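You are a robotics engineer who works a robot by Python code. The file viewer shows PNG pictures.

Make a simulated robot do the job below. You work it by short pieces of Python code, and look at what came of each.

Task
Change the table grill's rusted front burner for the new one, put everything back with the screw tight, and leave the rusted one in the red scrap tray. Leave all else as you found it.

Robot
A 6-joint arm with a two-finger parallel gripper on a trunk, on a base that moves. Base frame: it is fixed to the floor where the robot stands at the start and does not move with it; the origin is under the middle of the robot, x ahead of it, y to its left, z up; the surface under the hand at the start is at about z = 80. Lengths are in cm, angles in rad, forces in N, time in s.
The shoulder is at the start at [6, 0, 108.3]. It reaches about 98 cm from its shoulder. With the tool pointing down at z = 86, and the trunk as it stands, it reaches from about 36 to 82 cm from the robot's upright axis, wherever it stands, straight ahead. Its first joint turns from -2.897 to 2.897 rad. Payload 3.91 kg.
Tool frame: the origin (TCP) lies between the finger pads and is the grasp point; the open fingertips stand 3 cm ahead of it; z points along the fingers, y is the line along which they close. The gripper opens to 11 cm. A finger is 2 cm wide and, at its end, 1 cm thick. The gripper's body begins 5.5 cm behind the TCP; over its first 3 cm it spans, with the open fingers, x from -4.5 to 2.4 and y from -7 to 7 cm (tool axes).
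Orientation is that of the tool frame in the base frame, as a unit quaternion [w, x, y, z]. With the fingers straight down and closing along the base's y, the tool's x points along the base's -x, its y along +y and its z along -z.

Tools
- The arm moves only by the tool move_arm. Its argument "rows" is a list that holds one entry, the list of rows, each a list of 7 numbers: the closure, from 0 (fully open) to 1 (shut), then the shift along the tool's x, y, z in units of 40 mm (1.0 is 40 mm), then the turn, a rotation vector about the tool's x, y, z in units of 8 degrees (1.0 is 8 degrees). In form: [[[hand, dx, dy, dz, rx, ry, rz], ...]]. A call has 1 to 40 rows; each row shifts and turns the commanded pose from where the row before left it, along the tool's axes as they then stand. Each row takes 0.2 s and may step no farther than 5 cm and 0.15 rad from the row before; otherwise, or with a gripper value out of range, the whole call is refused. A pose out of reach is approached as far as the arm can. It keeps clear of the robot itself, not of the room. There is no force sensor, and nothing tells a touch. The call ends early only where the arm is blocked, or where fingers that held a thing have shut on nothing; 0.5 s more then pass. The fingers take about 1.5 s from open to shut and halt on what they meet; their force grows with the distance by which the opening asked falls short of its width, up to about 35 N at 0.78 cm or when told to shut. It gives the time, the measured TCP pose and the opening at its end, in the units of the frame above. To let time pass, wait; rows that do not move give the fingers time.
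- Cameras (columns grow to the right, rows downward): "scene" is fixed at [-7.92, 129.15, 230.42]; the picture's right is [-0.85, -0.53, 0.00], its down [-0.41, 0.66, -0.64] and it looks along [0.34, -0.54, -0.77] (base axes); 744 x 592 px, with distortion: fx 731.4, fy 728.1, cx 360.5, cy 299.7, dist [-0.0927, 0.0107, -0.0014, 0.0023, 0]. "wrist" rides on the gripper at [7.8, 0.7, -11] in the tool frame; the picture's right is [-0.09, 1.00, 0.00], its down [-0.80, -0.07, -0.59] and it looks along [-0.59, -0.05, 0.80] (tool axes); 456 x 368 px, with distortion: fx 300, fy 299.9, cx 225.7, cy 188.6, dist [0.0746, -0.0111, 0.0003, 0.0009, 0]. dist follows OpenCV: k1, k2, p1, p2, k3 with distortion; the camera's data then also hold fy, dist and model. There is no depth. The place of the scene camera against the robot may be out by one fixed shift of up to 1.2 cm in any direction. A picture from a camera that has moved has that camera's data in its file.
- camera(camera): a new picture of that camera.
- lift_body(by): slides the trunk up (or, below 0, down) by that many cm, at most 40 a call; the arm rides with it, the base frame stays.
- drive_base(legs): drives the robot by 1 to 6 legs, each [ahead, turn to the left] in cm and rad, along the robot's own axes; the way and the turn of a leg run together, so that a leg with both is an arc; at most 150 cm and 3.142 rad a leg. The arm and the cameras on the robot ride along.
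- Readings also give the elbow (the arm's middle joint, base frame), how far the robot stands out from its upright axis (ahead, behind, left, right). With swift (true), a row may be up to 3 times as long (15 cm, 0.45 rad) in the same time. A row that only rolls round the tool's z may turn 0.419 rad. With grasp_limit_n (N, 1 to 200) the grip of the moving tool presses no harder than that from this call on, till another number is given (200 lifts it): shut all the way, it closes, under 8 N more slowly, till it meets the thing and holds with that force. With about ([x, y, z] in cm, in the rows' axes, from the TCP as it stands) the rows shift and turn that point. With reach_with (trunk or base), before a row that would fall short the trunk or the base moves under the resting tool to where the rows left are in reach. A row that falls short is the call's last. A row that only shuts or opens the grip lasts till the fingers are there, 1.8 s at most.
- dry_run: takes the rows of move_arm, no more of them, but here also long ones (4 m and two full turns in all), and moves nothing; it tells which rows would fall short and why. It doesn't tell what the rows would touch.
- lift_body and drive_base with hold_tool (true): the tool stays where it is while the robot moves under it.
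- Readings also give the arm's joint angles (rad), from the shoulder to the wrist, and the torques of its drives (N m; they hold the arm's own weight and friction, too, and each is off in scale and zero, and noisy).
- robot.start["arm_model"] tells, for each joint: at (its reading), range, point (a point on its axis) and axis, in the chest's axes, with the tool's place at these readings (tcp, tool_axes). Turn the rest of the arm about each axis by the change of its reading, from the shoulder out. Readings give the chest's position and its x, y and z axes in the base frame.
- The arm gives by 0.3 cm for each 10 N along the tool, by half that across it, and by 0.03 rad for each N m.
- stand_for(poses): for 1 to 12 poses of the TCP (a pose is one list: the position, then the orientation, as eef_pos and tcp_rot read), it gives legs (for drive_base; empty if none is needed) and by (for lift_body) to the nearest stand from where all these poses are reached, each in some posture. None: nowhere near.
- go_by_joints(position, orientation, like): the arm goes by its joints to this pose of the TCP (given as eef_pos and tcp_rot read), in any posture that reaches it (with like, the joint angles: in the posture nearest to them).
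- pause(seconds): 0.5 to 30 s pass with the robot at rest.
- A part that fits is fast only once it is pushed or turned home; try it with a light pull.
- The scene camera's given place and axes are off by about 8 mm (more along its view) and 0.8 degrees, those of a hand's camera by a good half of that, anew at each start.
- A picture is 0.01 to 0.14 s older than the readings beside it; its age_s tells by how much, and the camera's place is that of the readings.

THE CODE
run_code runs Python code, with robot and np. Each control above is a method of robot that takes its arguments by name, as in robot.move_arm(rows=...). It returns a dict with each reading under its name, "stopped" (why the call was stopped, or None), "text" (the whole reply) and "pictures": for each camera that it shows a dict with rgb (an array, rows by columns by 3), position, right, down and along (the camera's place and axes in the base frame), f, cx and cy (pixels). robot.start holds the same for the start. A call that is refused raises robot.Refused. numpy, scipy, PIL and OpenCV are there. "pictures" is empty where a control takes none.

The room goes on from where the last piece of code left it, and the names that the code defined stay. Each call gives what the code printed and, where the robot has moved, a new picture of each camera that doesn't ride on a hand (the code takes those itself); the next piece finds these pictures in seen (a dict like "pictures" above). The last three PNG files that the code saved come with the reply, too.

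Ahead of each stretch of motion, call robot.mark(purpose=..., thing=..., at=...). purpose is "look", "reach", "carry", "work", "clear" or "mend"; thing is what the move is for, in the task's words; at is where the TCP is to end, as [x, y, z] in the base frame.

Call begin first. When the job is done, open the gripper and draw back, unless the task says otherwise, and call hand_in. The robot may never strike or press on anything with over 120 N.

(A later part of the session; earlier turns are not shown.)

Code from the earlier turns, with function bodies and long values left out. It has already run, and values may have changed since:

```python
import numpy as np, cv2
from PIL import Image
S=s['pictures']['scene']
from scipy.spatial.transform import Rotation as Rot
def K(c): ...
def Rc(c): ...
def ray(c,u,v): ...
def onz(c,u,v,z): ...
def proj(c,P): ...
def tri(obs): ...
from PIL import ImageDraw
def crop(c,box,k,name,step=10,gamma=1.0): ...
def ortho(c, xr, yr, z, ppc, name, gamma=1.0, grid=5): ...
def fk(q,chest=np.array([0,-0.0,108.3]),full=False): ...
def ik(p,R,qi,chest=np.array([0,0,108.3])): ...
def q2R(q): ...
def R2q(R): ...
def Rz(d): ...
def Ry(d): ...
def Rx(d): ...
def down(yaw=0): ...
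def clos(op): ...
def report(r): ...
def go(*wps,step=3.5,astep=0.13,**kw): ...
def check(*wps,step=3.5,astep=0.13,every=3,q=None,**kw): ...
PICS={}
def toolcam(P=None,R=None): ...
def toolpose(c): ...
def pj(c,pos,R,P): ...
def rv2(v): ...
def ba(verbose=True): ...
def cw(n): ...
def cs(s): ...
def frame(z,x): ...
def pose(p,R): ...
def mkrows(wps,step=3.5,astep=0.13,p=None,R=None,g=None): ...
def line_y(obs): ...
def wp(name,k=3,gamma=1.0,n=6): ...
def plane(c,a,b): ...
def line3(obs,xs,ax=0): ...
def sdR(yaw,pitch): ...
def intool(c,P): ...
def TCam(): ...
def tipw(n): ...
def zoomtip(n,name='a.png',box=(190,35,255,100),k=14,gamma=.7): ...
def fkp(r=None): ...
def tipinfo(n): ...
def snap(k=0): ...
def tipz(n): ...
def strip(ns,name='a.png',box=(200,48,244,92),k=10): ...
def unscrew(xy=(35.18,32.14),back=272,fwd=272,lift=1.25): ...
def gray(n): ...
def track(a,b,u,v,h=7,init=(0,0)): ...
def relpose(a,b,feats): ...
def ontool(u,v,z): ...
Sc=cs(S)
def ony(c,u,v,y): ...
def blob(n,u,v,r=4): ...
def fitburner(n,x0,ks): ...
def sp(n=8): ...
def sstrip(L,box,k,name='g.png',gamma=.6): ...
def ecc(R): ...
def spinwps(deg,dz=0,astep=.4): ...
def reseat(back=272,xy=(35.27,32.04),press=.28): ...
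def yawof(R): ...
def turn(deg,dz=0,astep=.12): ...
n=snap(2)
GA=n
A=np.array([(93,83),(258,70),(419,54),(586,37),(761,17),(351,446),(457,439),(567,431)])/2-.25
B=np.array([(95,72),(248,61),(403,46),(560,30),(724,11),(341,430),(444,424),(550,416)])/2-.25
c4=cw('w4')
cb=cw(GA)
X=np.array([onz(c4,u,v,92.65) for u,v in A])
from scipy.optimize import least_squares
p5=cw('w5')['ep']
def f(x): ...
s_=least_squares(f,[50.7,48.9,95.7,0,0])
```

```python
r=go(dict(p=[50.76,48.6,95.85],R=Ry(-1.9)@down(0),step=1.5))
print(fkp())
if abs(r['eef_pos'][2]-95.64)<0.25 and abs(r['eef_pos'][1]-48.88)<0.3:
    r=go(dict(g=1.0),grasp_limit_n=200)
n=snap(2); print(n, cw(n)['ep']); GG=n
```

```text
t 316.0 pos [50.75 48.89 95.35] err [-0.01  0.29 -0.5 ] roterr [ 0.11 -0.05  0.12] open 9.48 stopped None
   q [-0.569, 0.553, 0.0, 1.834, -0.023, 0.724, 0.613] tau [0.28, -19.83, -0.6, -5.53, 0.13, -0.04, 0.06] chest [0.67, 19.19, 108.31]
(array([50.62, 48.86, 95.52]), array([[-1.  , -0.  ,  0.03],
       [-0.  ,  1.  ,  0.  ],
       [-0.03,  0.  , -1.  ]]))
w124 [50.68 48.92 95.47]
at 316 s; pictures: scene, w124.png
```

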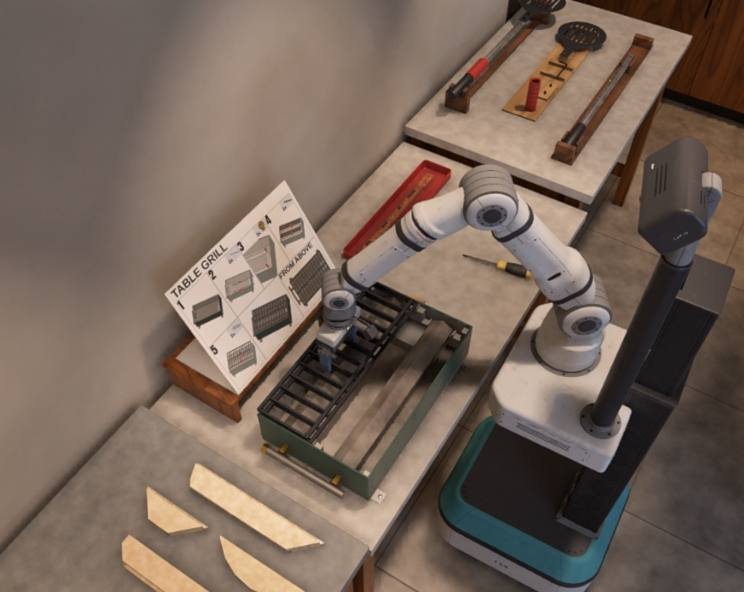

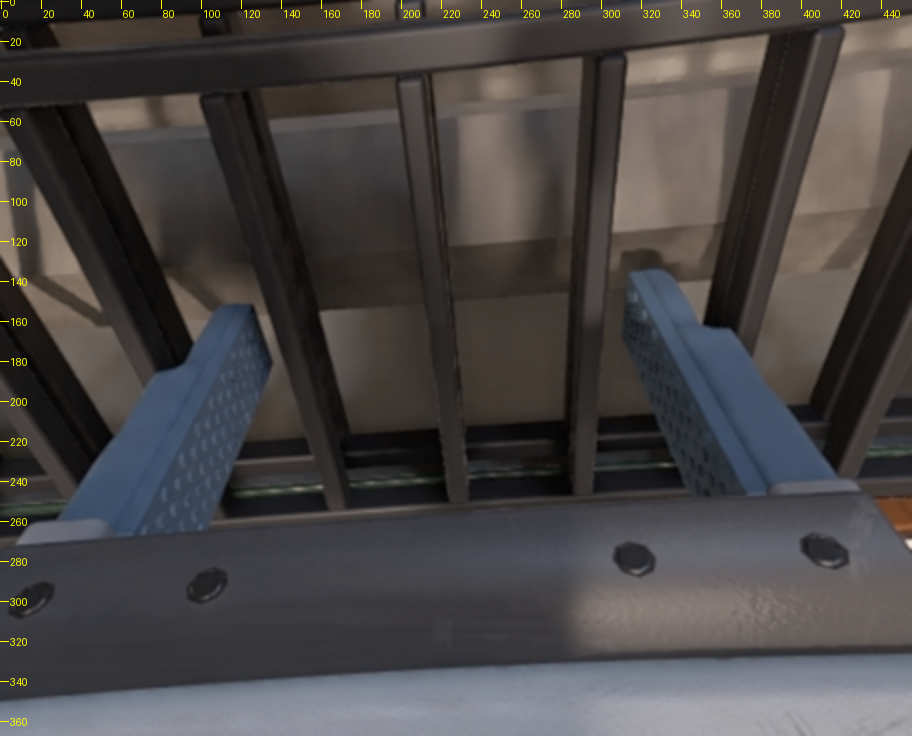

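```python
r=go(dict(p=[50.76,48.6,96.17],g=clos(9.0)))
print(fkp()[0])
if fkp()[0][2]>95.65:
    r=go(dict(g=1.0),grasp_limit_n=200)
n=snap(2); print(n, cw(n)['ep']); GG=n
```

```text
t 316.8 pos [50.76 48.76 95.87] err [ 0.    0.16 -0.3 ] roterr [-0.12 -0.05  0.23] open 8.94 stopped None
   q [-0.571, 0.546, 0.0, 1.831, -0.031, 0.737, 0.618] tau [1.26, -20.35, -0.47, -5.79, 0.21, 0.15, -0.04] chest [0.67, 19.2, 108.31]
[50.59 48.84 95.97]
t 317.8 pos [50.78 48.76 95.86] err [ 0.02  0.16 -0.31] roterr [-0.12 -0.05  0.23] open 8.07 stopped None
   q [-0.571, 0.548, 0.0, 1.829, -0.031, 0.737, 0.618] tau [1.21, -20.01, -0.8, -5.28, 0.43, -0.43, -0.16] chest [0.66, 19.19, 108.31]
w125 [50.75 48.81 95.88]
at 318 s; pictures: scene, w125.png
```

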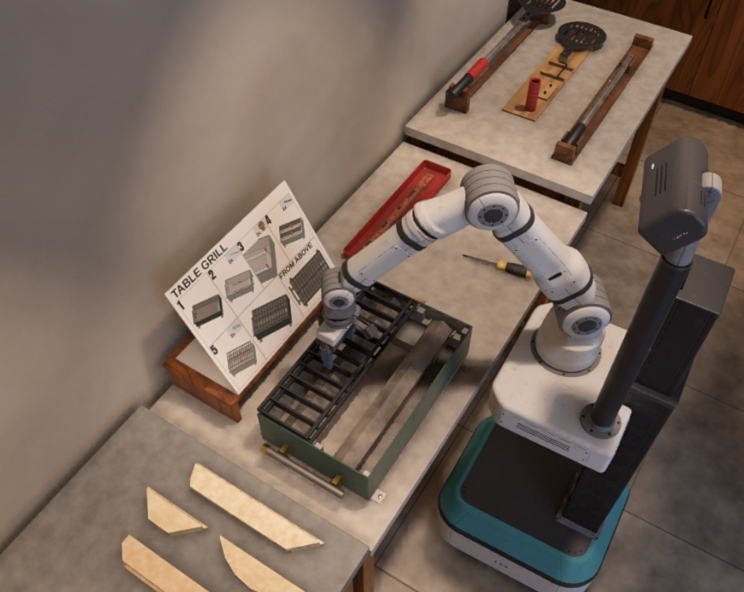

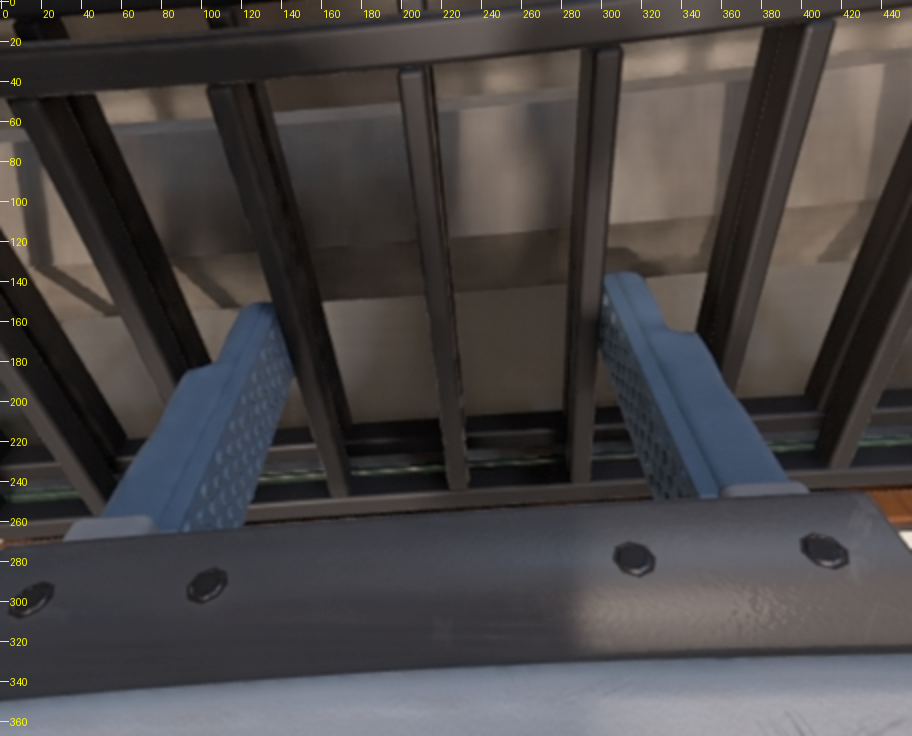

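```python
robot.mark(purpose='carry',thing='front grate',at=[35.5,48.93,94.7])
r=go(dict(p=[50.5,48.65,98.0],R=down(0),step=1.0))
n=snap(2); print(n, cw(n)['ep'])
s=sp(); crop(s,(250,270,490,510),4,'a.png',step=20,gamma=.8)
```

```text
t 319.5 pos [50.51 49.04 97.72] err [ 0.01  0.39 -0.28] roterr [-0.11 -0.11  0.11] open 8.07 stopped None
   q [-0.569, 0.525, 0.0, 1.805, -0.005, 0.813, 0.597] tau [0.74, -26.1, -0.46, -9.02, 0.17, 0.15, -0.03] chest [0.72, 19.33, 108.26]
w126 [50.51 49.06 97.73]
at 320 s; pictures: scene, w126.png, a.png
```

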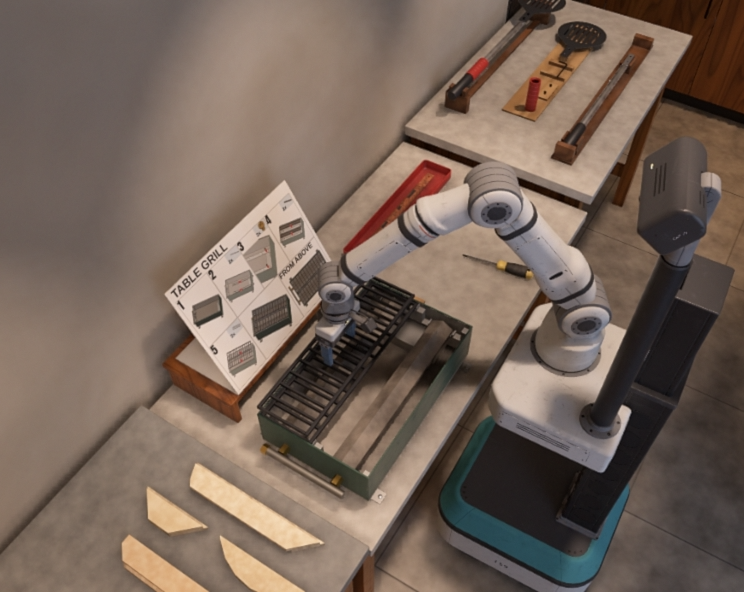

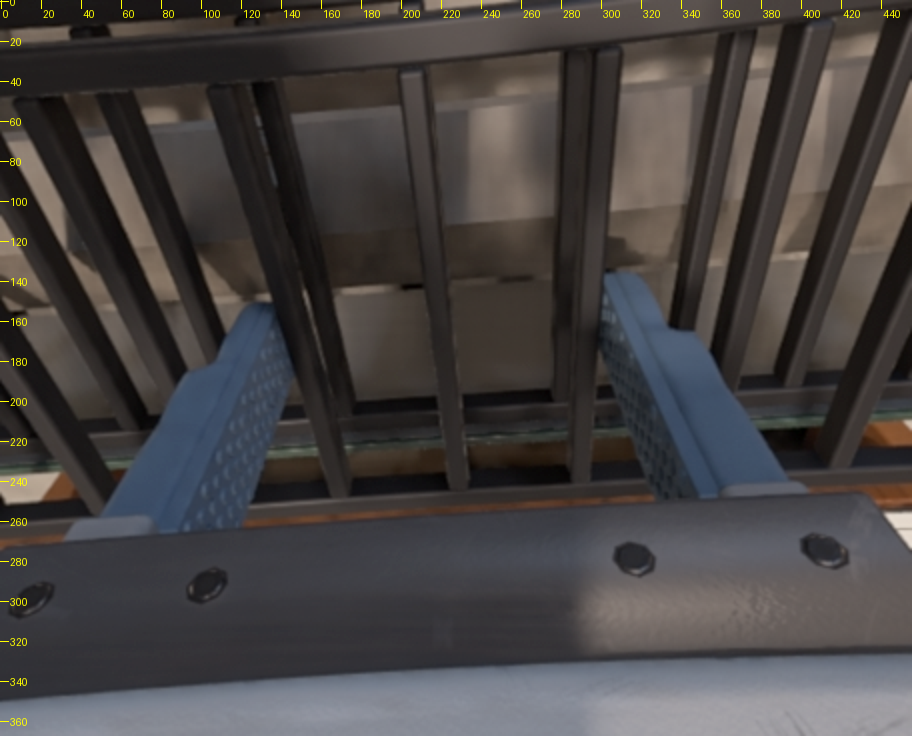

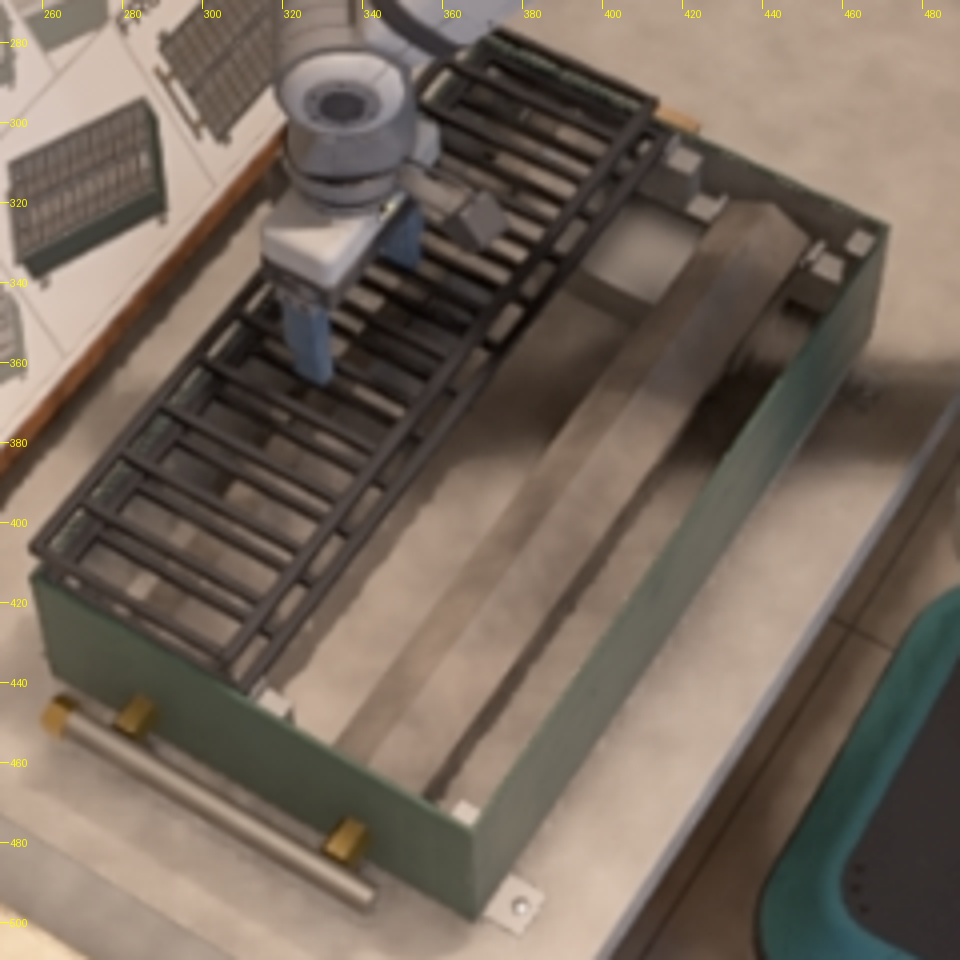

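```python
def grcorn(p,R=np.eye(3),hy=22.7):
    return [np.array(p)+R@np.array([dx,dy,-1.85]) for dx,dy in [(-6.8,hy),(6.55,hy),(6.55,-hy),(-6.8,-hy)]]
def ov(pic,cs_,name,box=(250,265,490,505),k=4):
    im=crop(pic,box,k,'/tmp/x.jpg',step=20,gamma=.7); d=ImageDraw.Draw(im)
    for c_ in cs_:
        u,v=np.ravel(proj(Sc,c_))[:2]; U,V=(u-box[0]+.5)*k,(v-box[1]+.5)*k; d.ellipse([U-2,V-2,U+2,V+2],fill=(255,0,0))
    im.save(name)
ov(S,grcorn([35.5,48.95,94.5]),'a.png'); ov(s,grcorn(cw(n)['ep']-[0,0,.24]),'b.png')
```

```text
at 320 s; pictures: a.png, b.png
```

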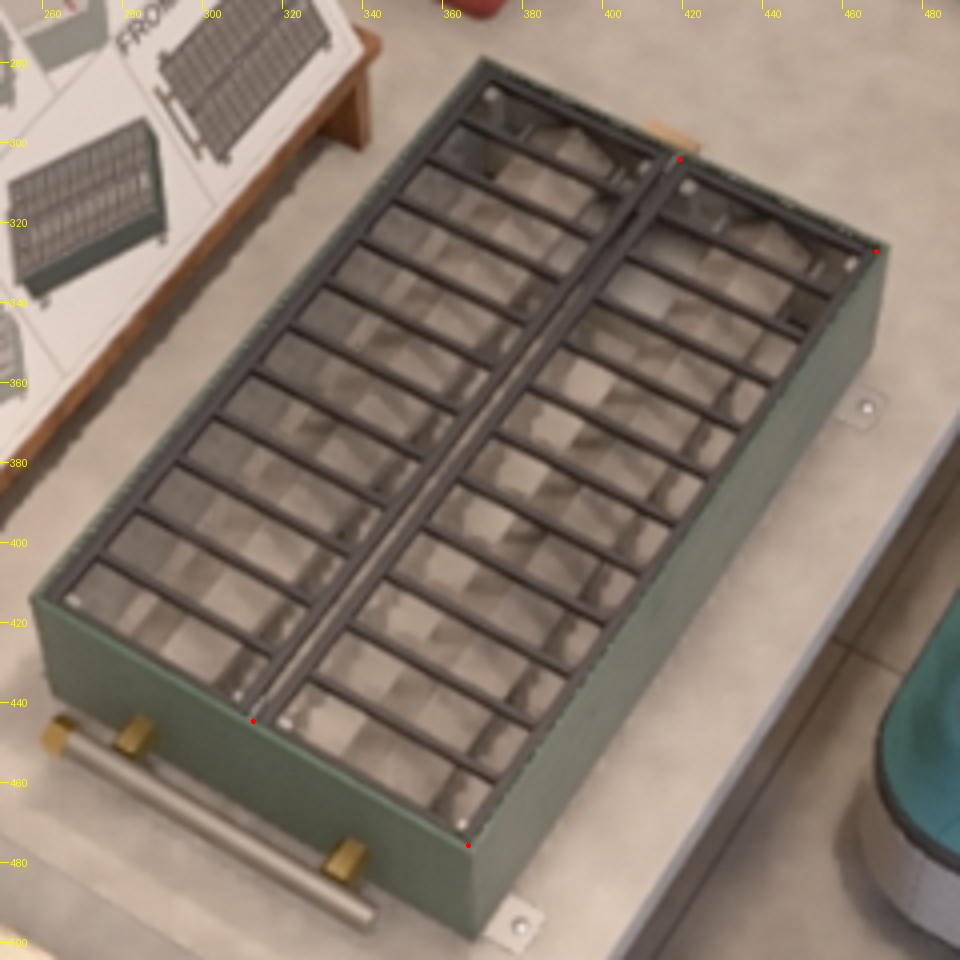

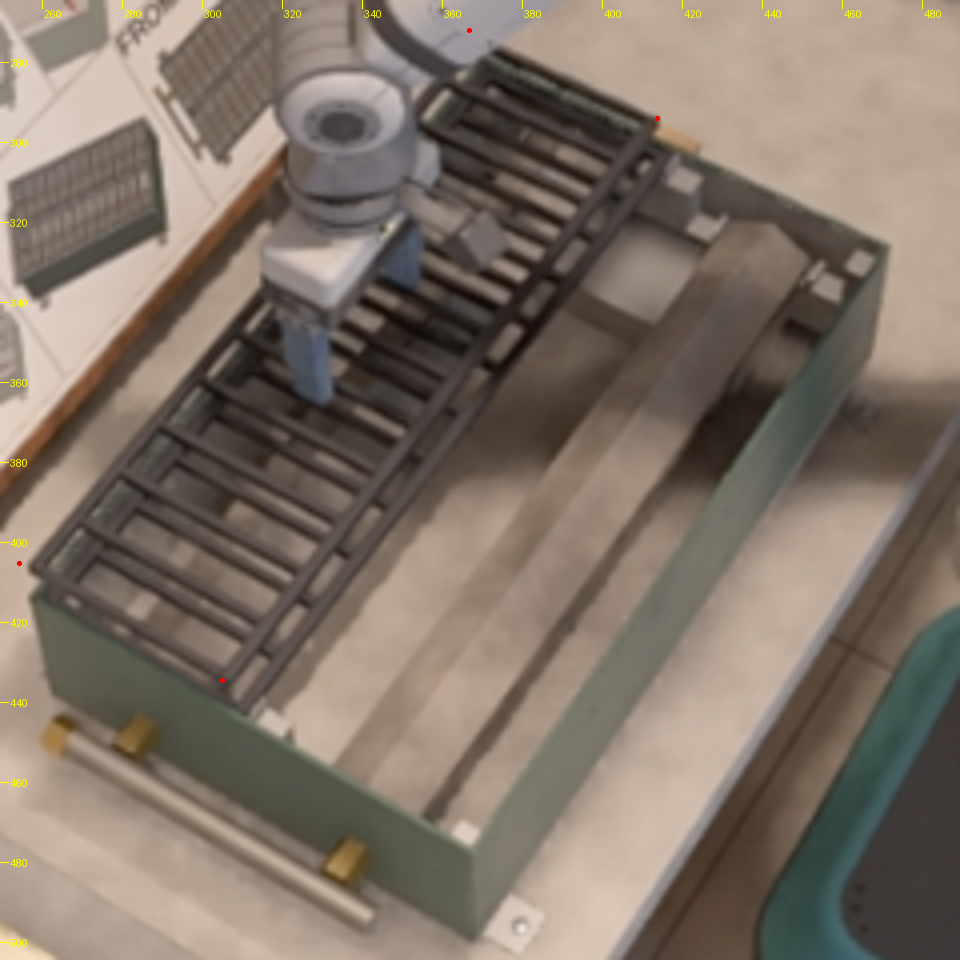

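```python
r=go(dict(p=[36.5,48.7,98.1],step=2.5),dict(p=[35.5,48.72,97.1],step=1.2))
n=snap(2); cb=cw(n); print(n, cb['ep'],np.degrees(Rot.from_matrix(cb['eR']@down(0).T).as_rotvec()),fkp()[0])
# in-hand pose vs w6
A6=np.array([(25,106),(220,94),(413,76),(608,55),(818,28),(338,505),(459,499),(582,492)])/2-.25
B=np.array([np.ravel(track('w6',n,u,v,7))[:2] for u,v in A6]); print(B-A6)
```

```text
t 322.1 pos [35.39 49.09 97.15] err [-0.11  0.37  0.05] roterr [-0.11 -0.11  0.11] open 8.07 stopped None
   q [-0.773, 0.321, 0.0, 2.185, -0.005, 0.637, 0.803] tau [0.78, -19.01, -0.59, -7.92, 0.15, 0.18, 0.0] chest [0.7, 19.33, 108.26]
w127 [35.36 49.05 97.12] [-0.21 -0.09  0.13] [35.39 49.02 96.98]
[[ 3.55  0.15]
 [ 0.77 -4.37]
 [-0.01 -4.01]
 [-0.48 -3.77]
 [-1.25 -3.63]
 [ 0.06 -4.48]
 [-0.24 -4.46]
 [-0.9  -4.43]]
at 322 s; pictures: scene, w127.png
```

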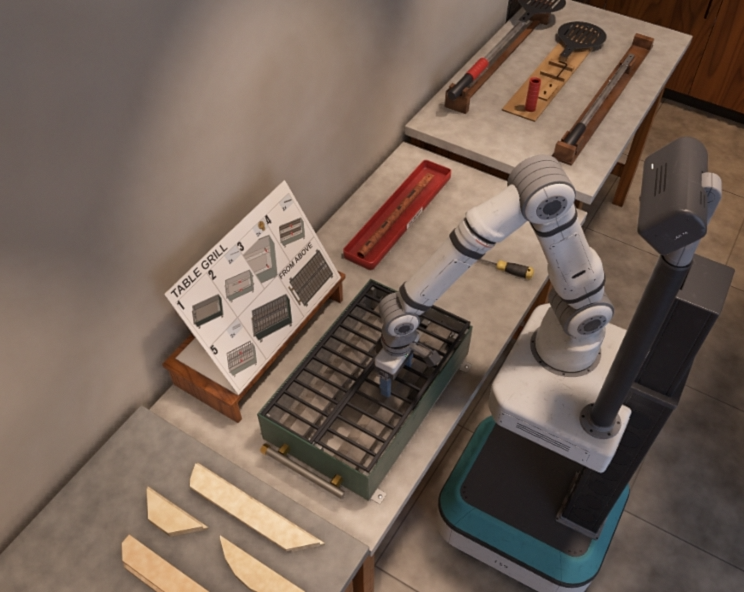

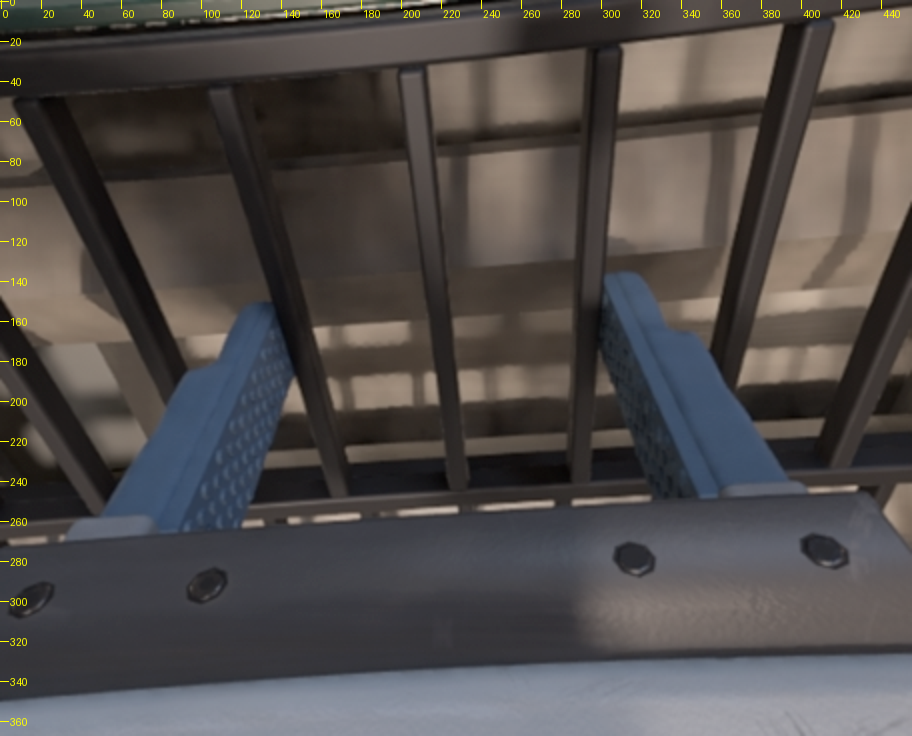

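```python
c5=cw('w5')
A5=np.array([np.ravel(track('w6','w5',u,v,7))[:2] for u,v in A6[1:]]); print(A5-A6[1:])
X5=np.array([onz(c5,u,v,92.65) for u,v in A6[1:]]); print(X5, X5-X[1:])
def f(x): return (np.array([np.ravel(proj(cb,x[:3]+Rx(x[5])@Ry(x[3])@Rz(x[4])@(P_-p5)))[:2] for P_ in X5])-B[1:]).ravel()
s_=least_squares(f,[35.4,48.9,96.7,0,0,0]); print(s_.x,s_.fun, p5)
print('move needed',p5-s_.x[:3])
s=sp(); ov(s,[], 'a.png')
```

```text
[[-0.19 -0.07]
 [ 0.    0.05]
 [ 0.15  0.34]
 [ 0.22  0.17]
 [-0.03  0.  ]
 [-0.02  0.02]
 [-0.35  0.18]]
[[29.58 45.35 92.65]
 [29.57 49.04 92.65]
 [29.57 52.67 92.65]
 [29.57 56.33 92.65]
 [41.28 45.21 92.65]
 [41.38 48.96 92.65]
 [41.42 52.72 92.65]] [[ 0.05 -0.    0.  ]
 [ 0.05  0.03  0.  ]
 [ 0.03 -0.03  0.  ]
 [-0.02 -0.05  0.  ]
 [ 0.01  0.03  0.  ]
 [ 0.1   0.08  0.  ]
 [ 0.16  0.07  0.  ]]
[35.27 49.05 96.89  0.2   0.08 -0.19] [-0.06  0.12  0.14 -0.04 -0.02 -0.08 -0.02 -0.01  0.08 -0.08 -0.13  0.02
 -0.03  0.08] [35.53 48.97 94.5 ]
move needed [ 0.26 -0.07 -2.39]
at 322 s; pictures: a.png
```

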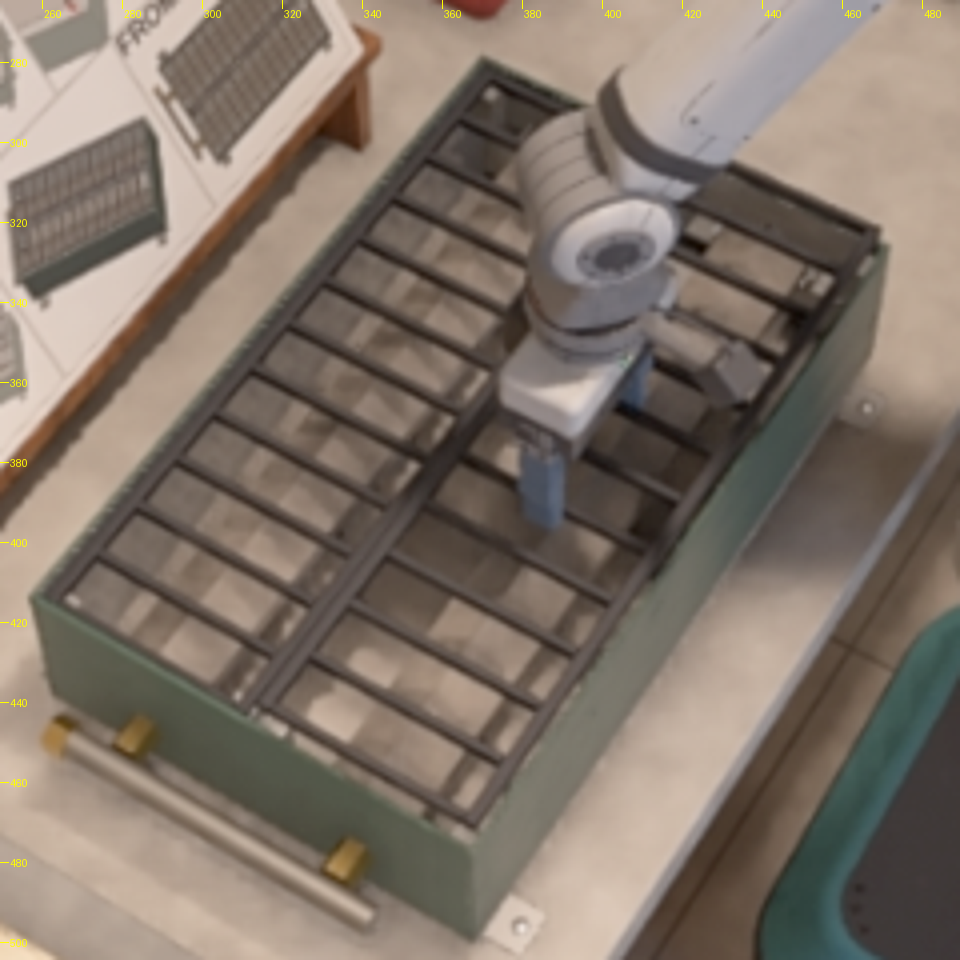

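```python
r=go(dict(p=[35.7,48.63,96.5],step=0.7),dict(p=[35.7,48.63,94.7],step=0.7))
n=snap(2); cb=cw(n); print(n, cb['ep'],np.degrees(Rot.from_matrix(cb['eR']@down(0).T).as_rotvec()),fkp()[0])
B=np.array([np.ravel(track('w6',n,u,v,7))[:2] for u,v in A6])
s_=least_squares(f,[35.4,48.9,94.7,0,0,0]); print(s_.x,p5)
s=sp(); ov(s,[], 'a.png')
```

```text
t 323.6 pos [35.64 48.9  94.65] err [-0.06  0.27 -0.05] roterr [0.   0.   0.11] open 8.07 stopped None
   q [-0.768, 0.372, 0.0, 2.196, -0.002, 0.576, 0.798] tau [0.45, -16.33, -0.66, -5.48, -0.36, 0.31, -0.04] chest [0.67, 19.31, 108.28]
w128 [35.65 48.96 94.69] [-0.15  0.01  0.08] [35.53 48.94 94.65]
[35.55 48.95 94.51 -0.35  0.06 -0.11] [35.53 48.97 94.5 ]
at 324 s; pictures: scene, w128.png, a.png
```

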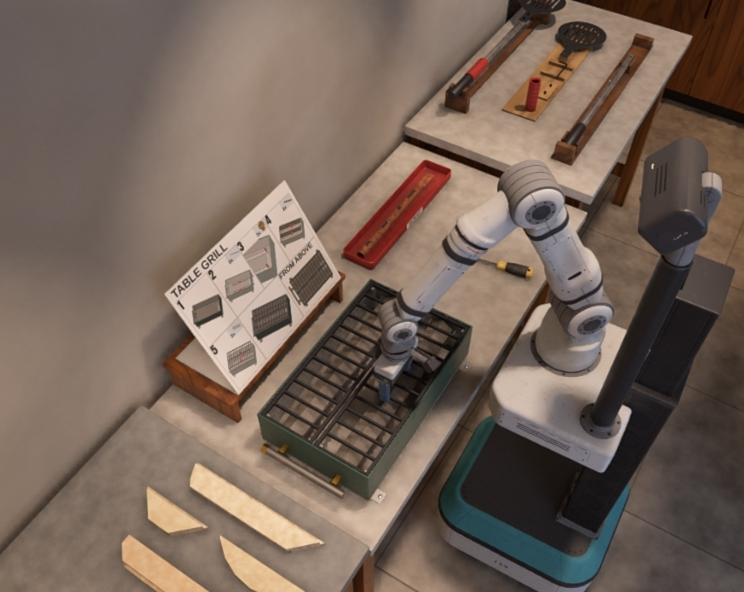

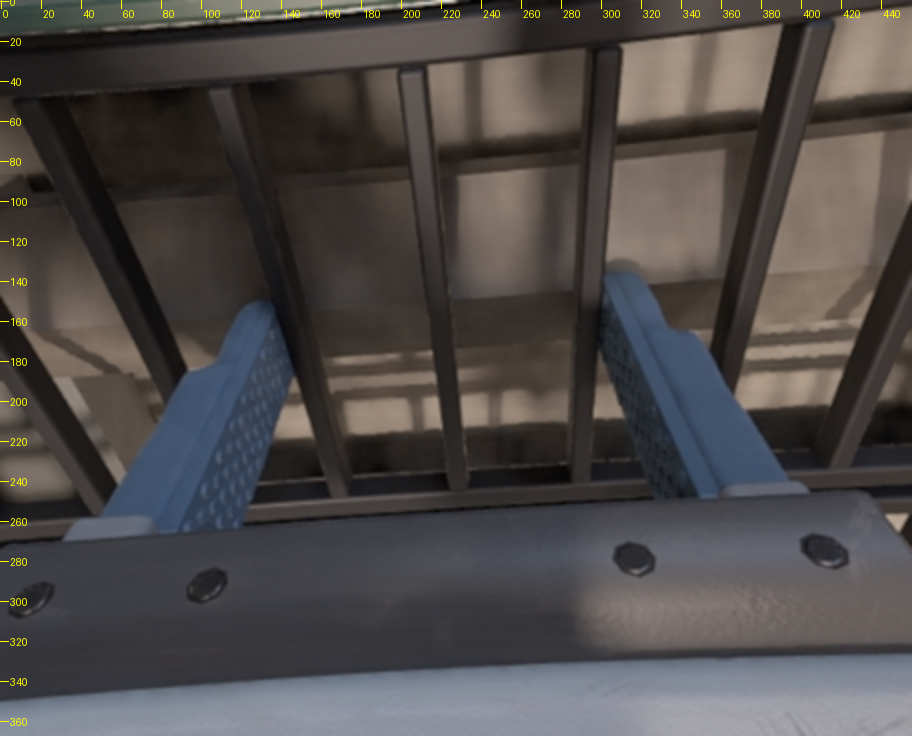

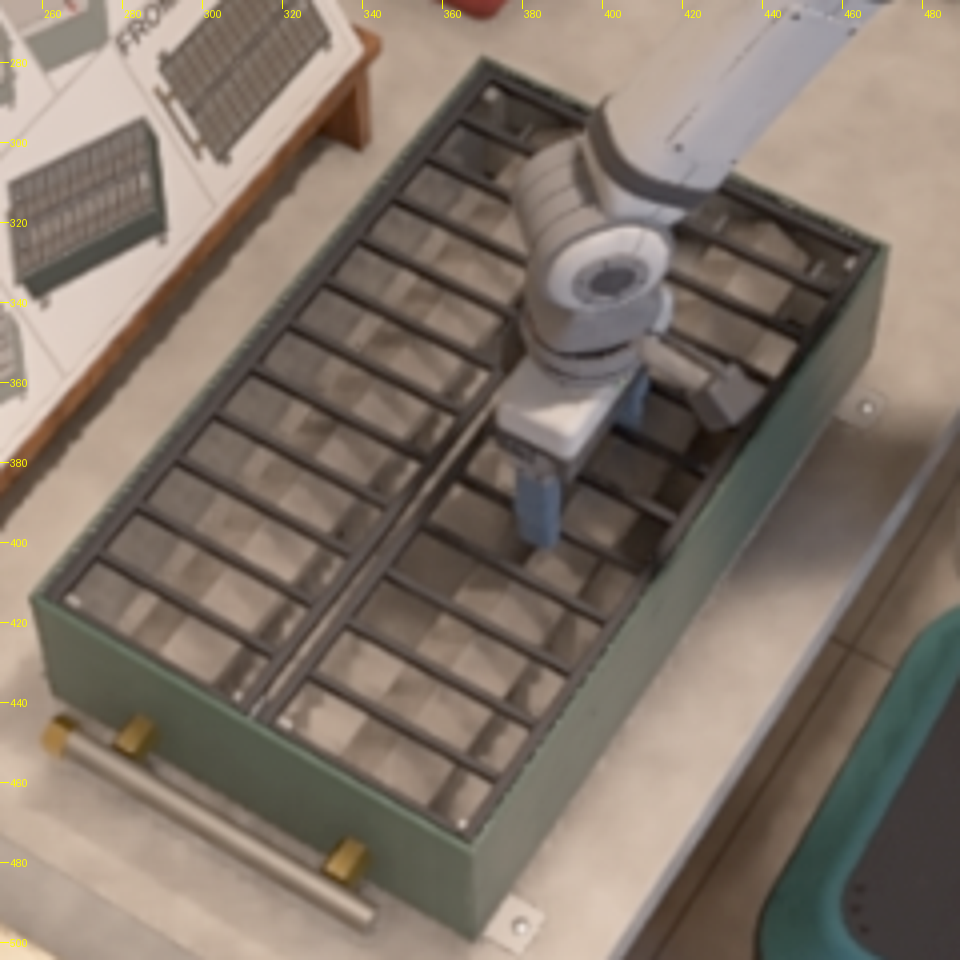

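```python
robot.mark(purpose='clear',thing='front grate',at=[35,38,114])
go(dict(g=clos(9.5)))
r=go(dict(p=[35.65,48.63,99.5],step=2.5),dict(p=[35,38,114],g=0.0,step=4.0))
n=snap(2)
s=sp()
a=crop(S,(250,265,490,505),3,'/tmp/x.jpg',step=20,gamma=.7); b=crop(s,(250,265,490,505),3,'/tmp/x.jpg',step=20,gamma=.7)
Image.fromarray(np.hstack([np.array(a),np.array(b)])).save('a.png')
Image.fromarray(np.hstack([S['rgb'],s['rgb']])).save('b.png')
```

```text
t 324.4 pos [35.58 48.94 94.36] err [-0.12  0.31 -0.34] roterr [0.   0.   0.11] open 9.5 stopped None
   q [-0.768, 0.377, 0.0, 2.196, -0.002, 0.569, 0.796] tau [0.77, -16.07, -0.48, -4.41, 0.17, 0.05, 0.0] chest [0.67, 19.31, 108.26]
t 327.2 pos [ 34.97  38.33 113.76] err [-0.03  0.33 -0.24] roterr [0.   0.   0.11] open 10.99 stopped None
   q [-0.562, -0.101, 0.0, 2.168, -0.002, 1.073, 0.588] tau [0.84, -7.87, -0.25, -7.25, 0.21, 0.07, 0.02] chest [0.67, 19.3, 108.26]
at 327 s; pictures: scene, w129.png, a.png, b.png
```

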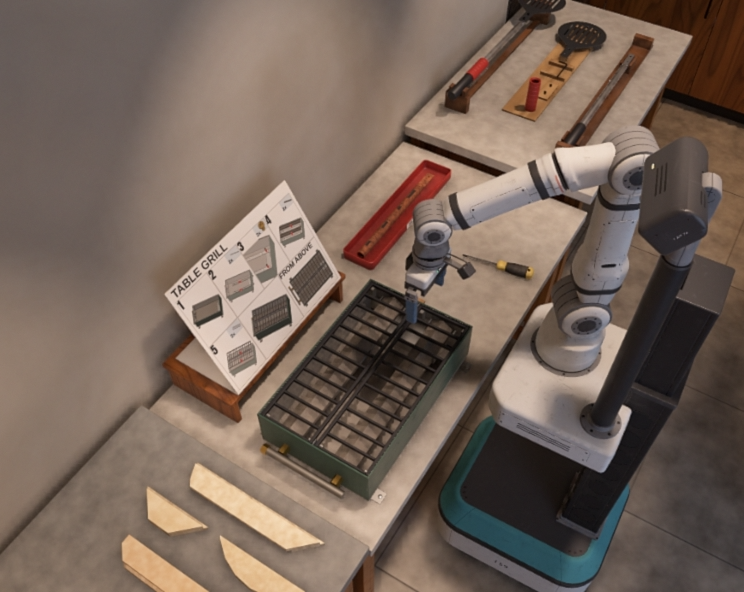

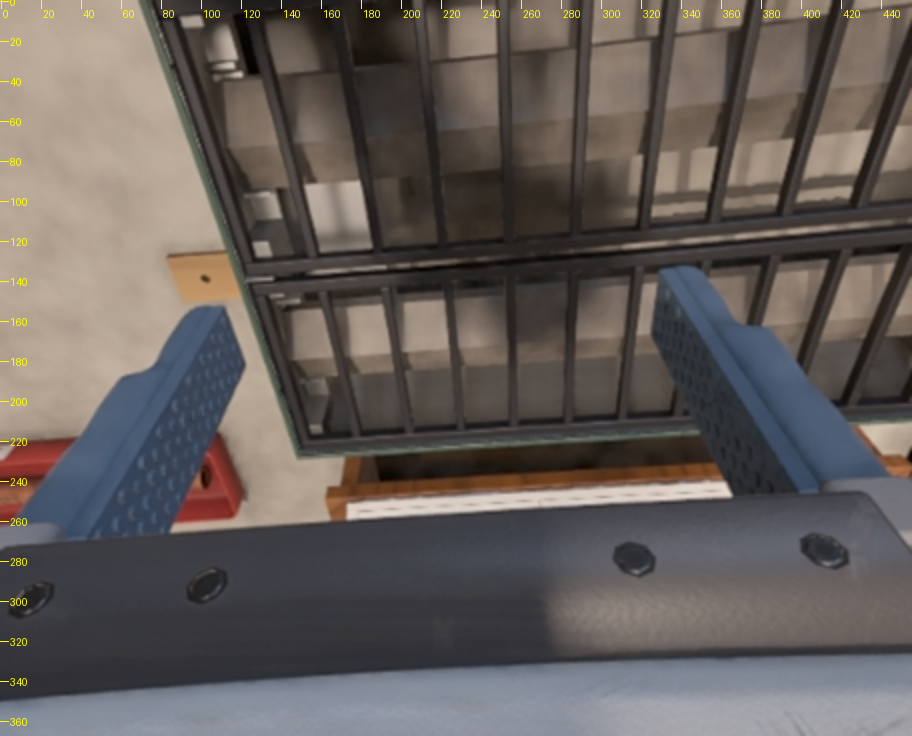

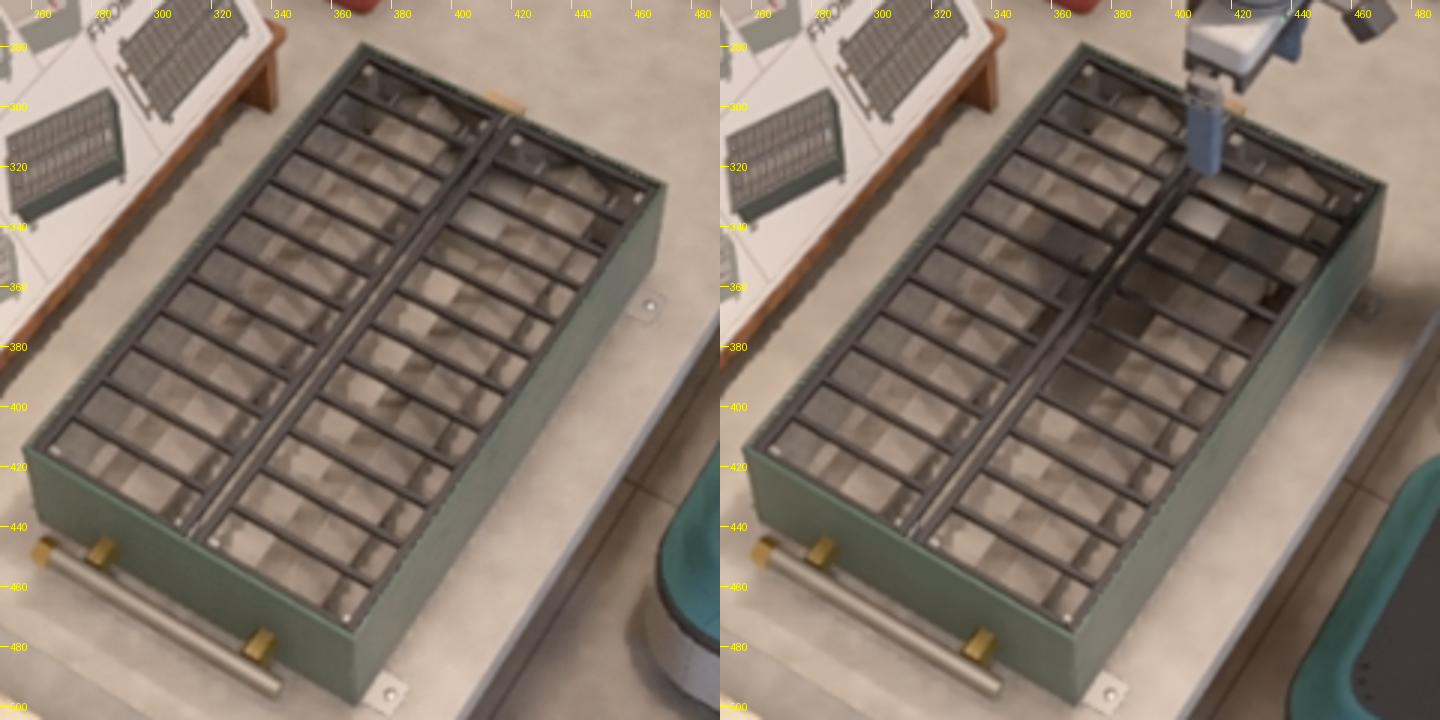

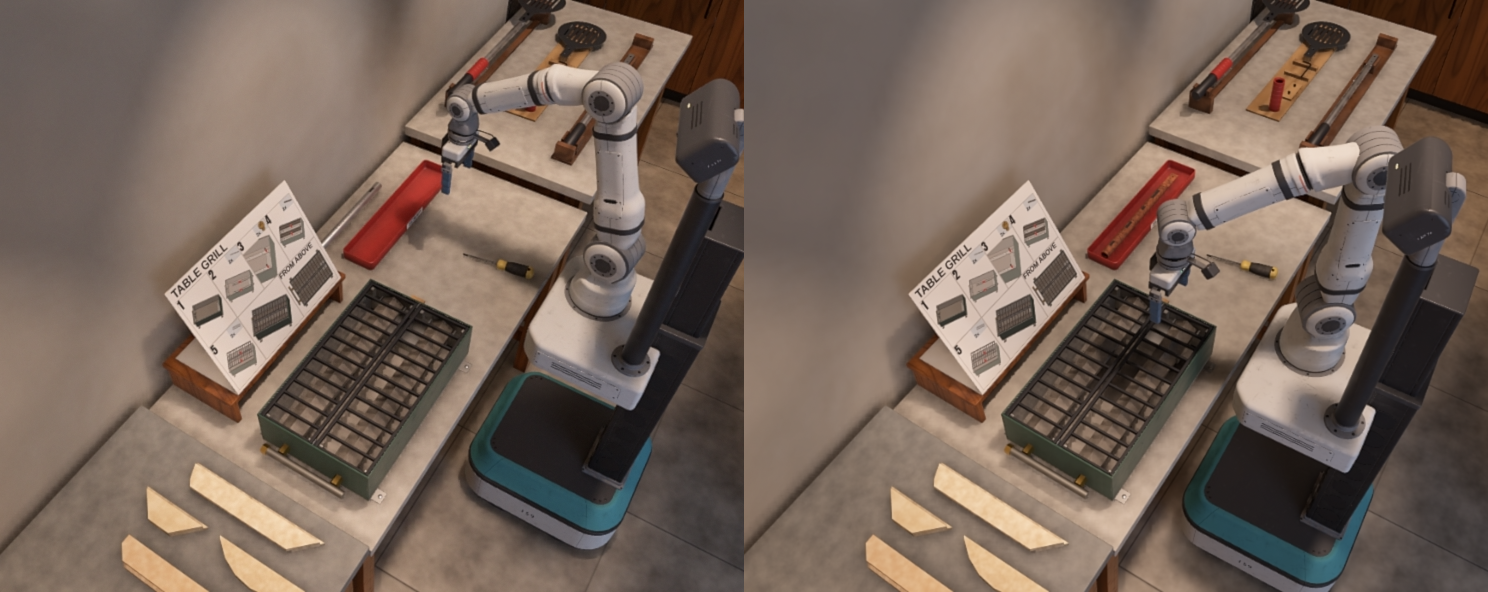

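Request:
hand_in()

```text
Handed in.
```

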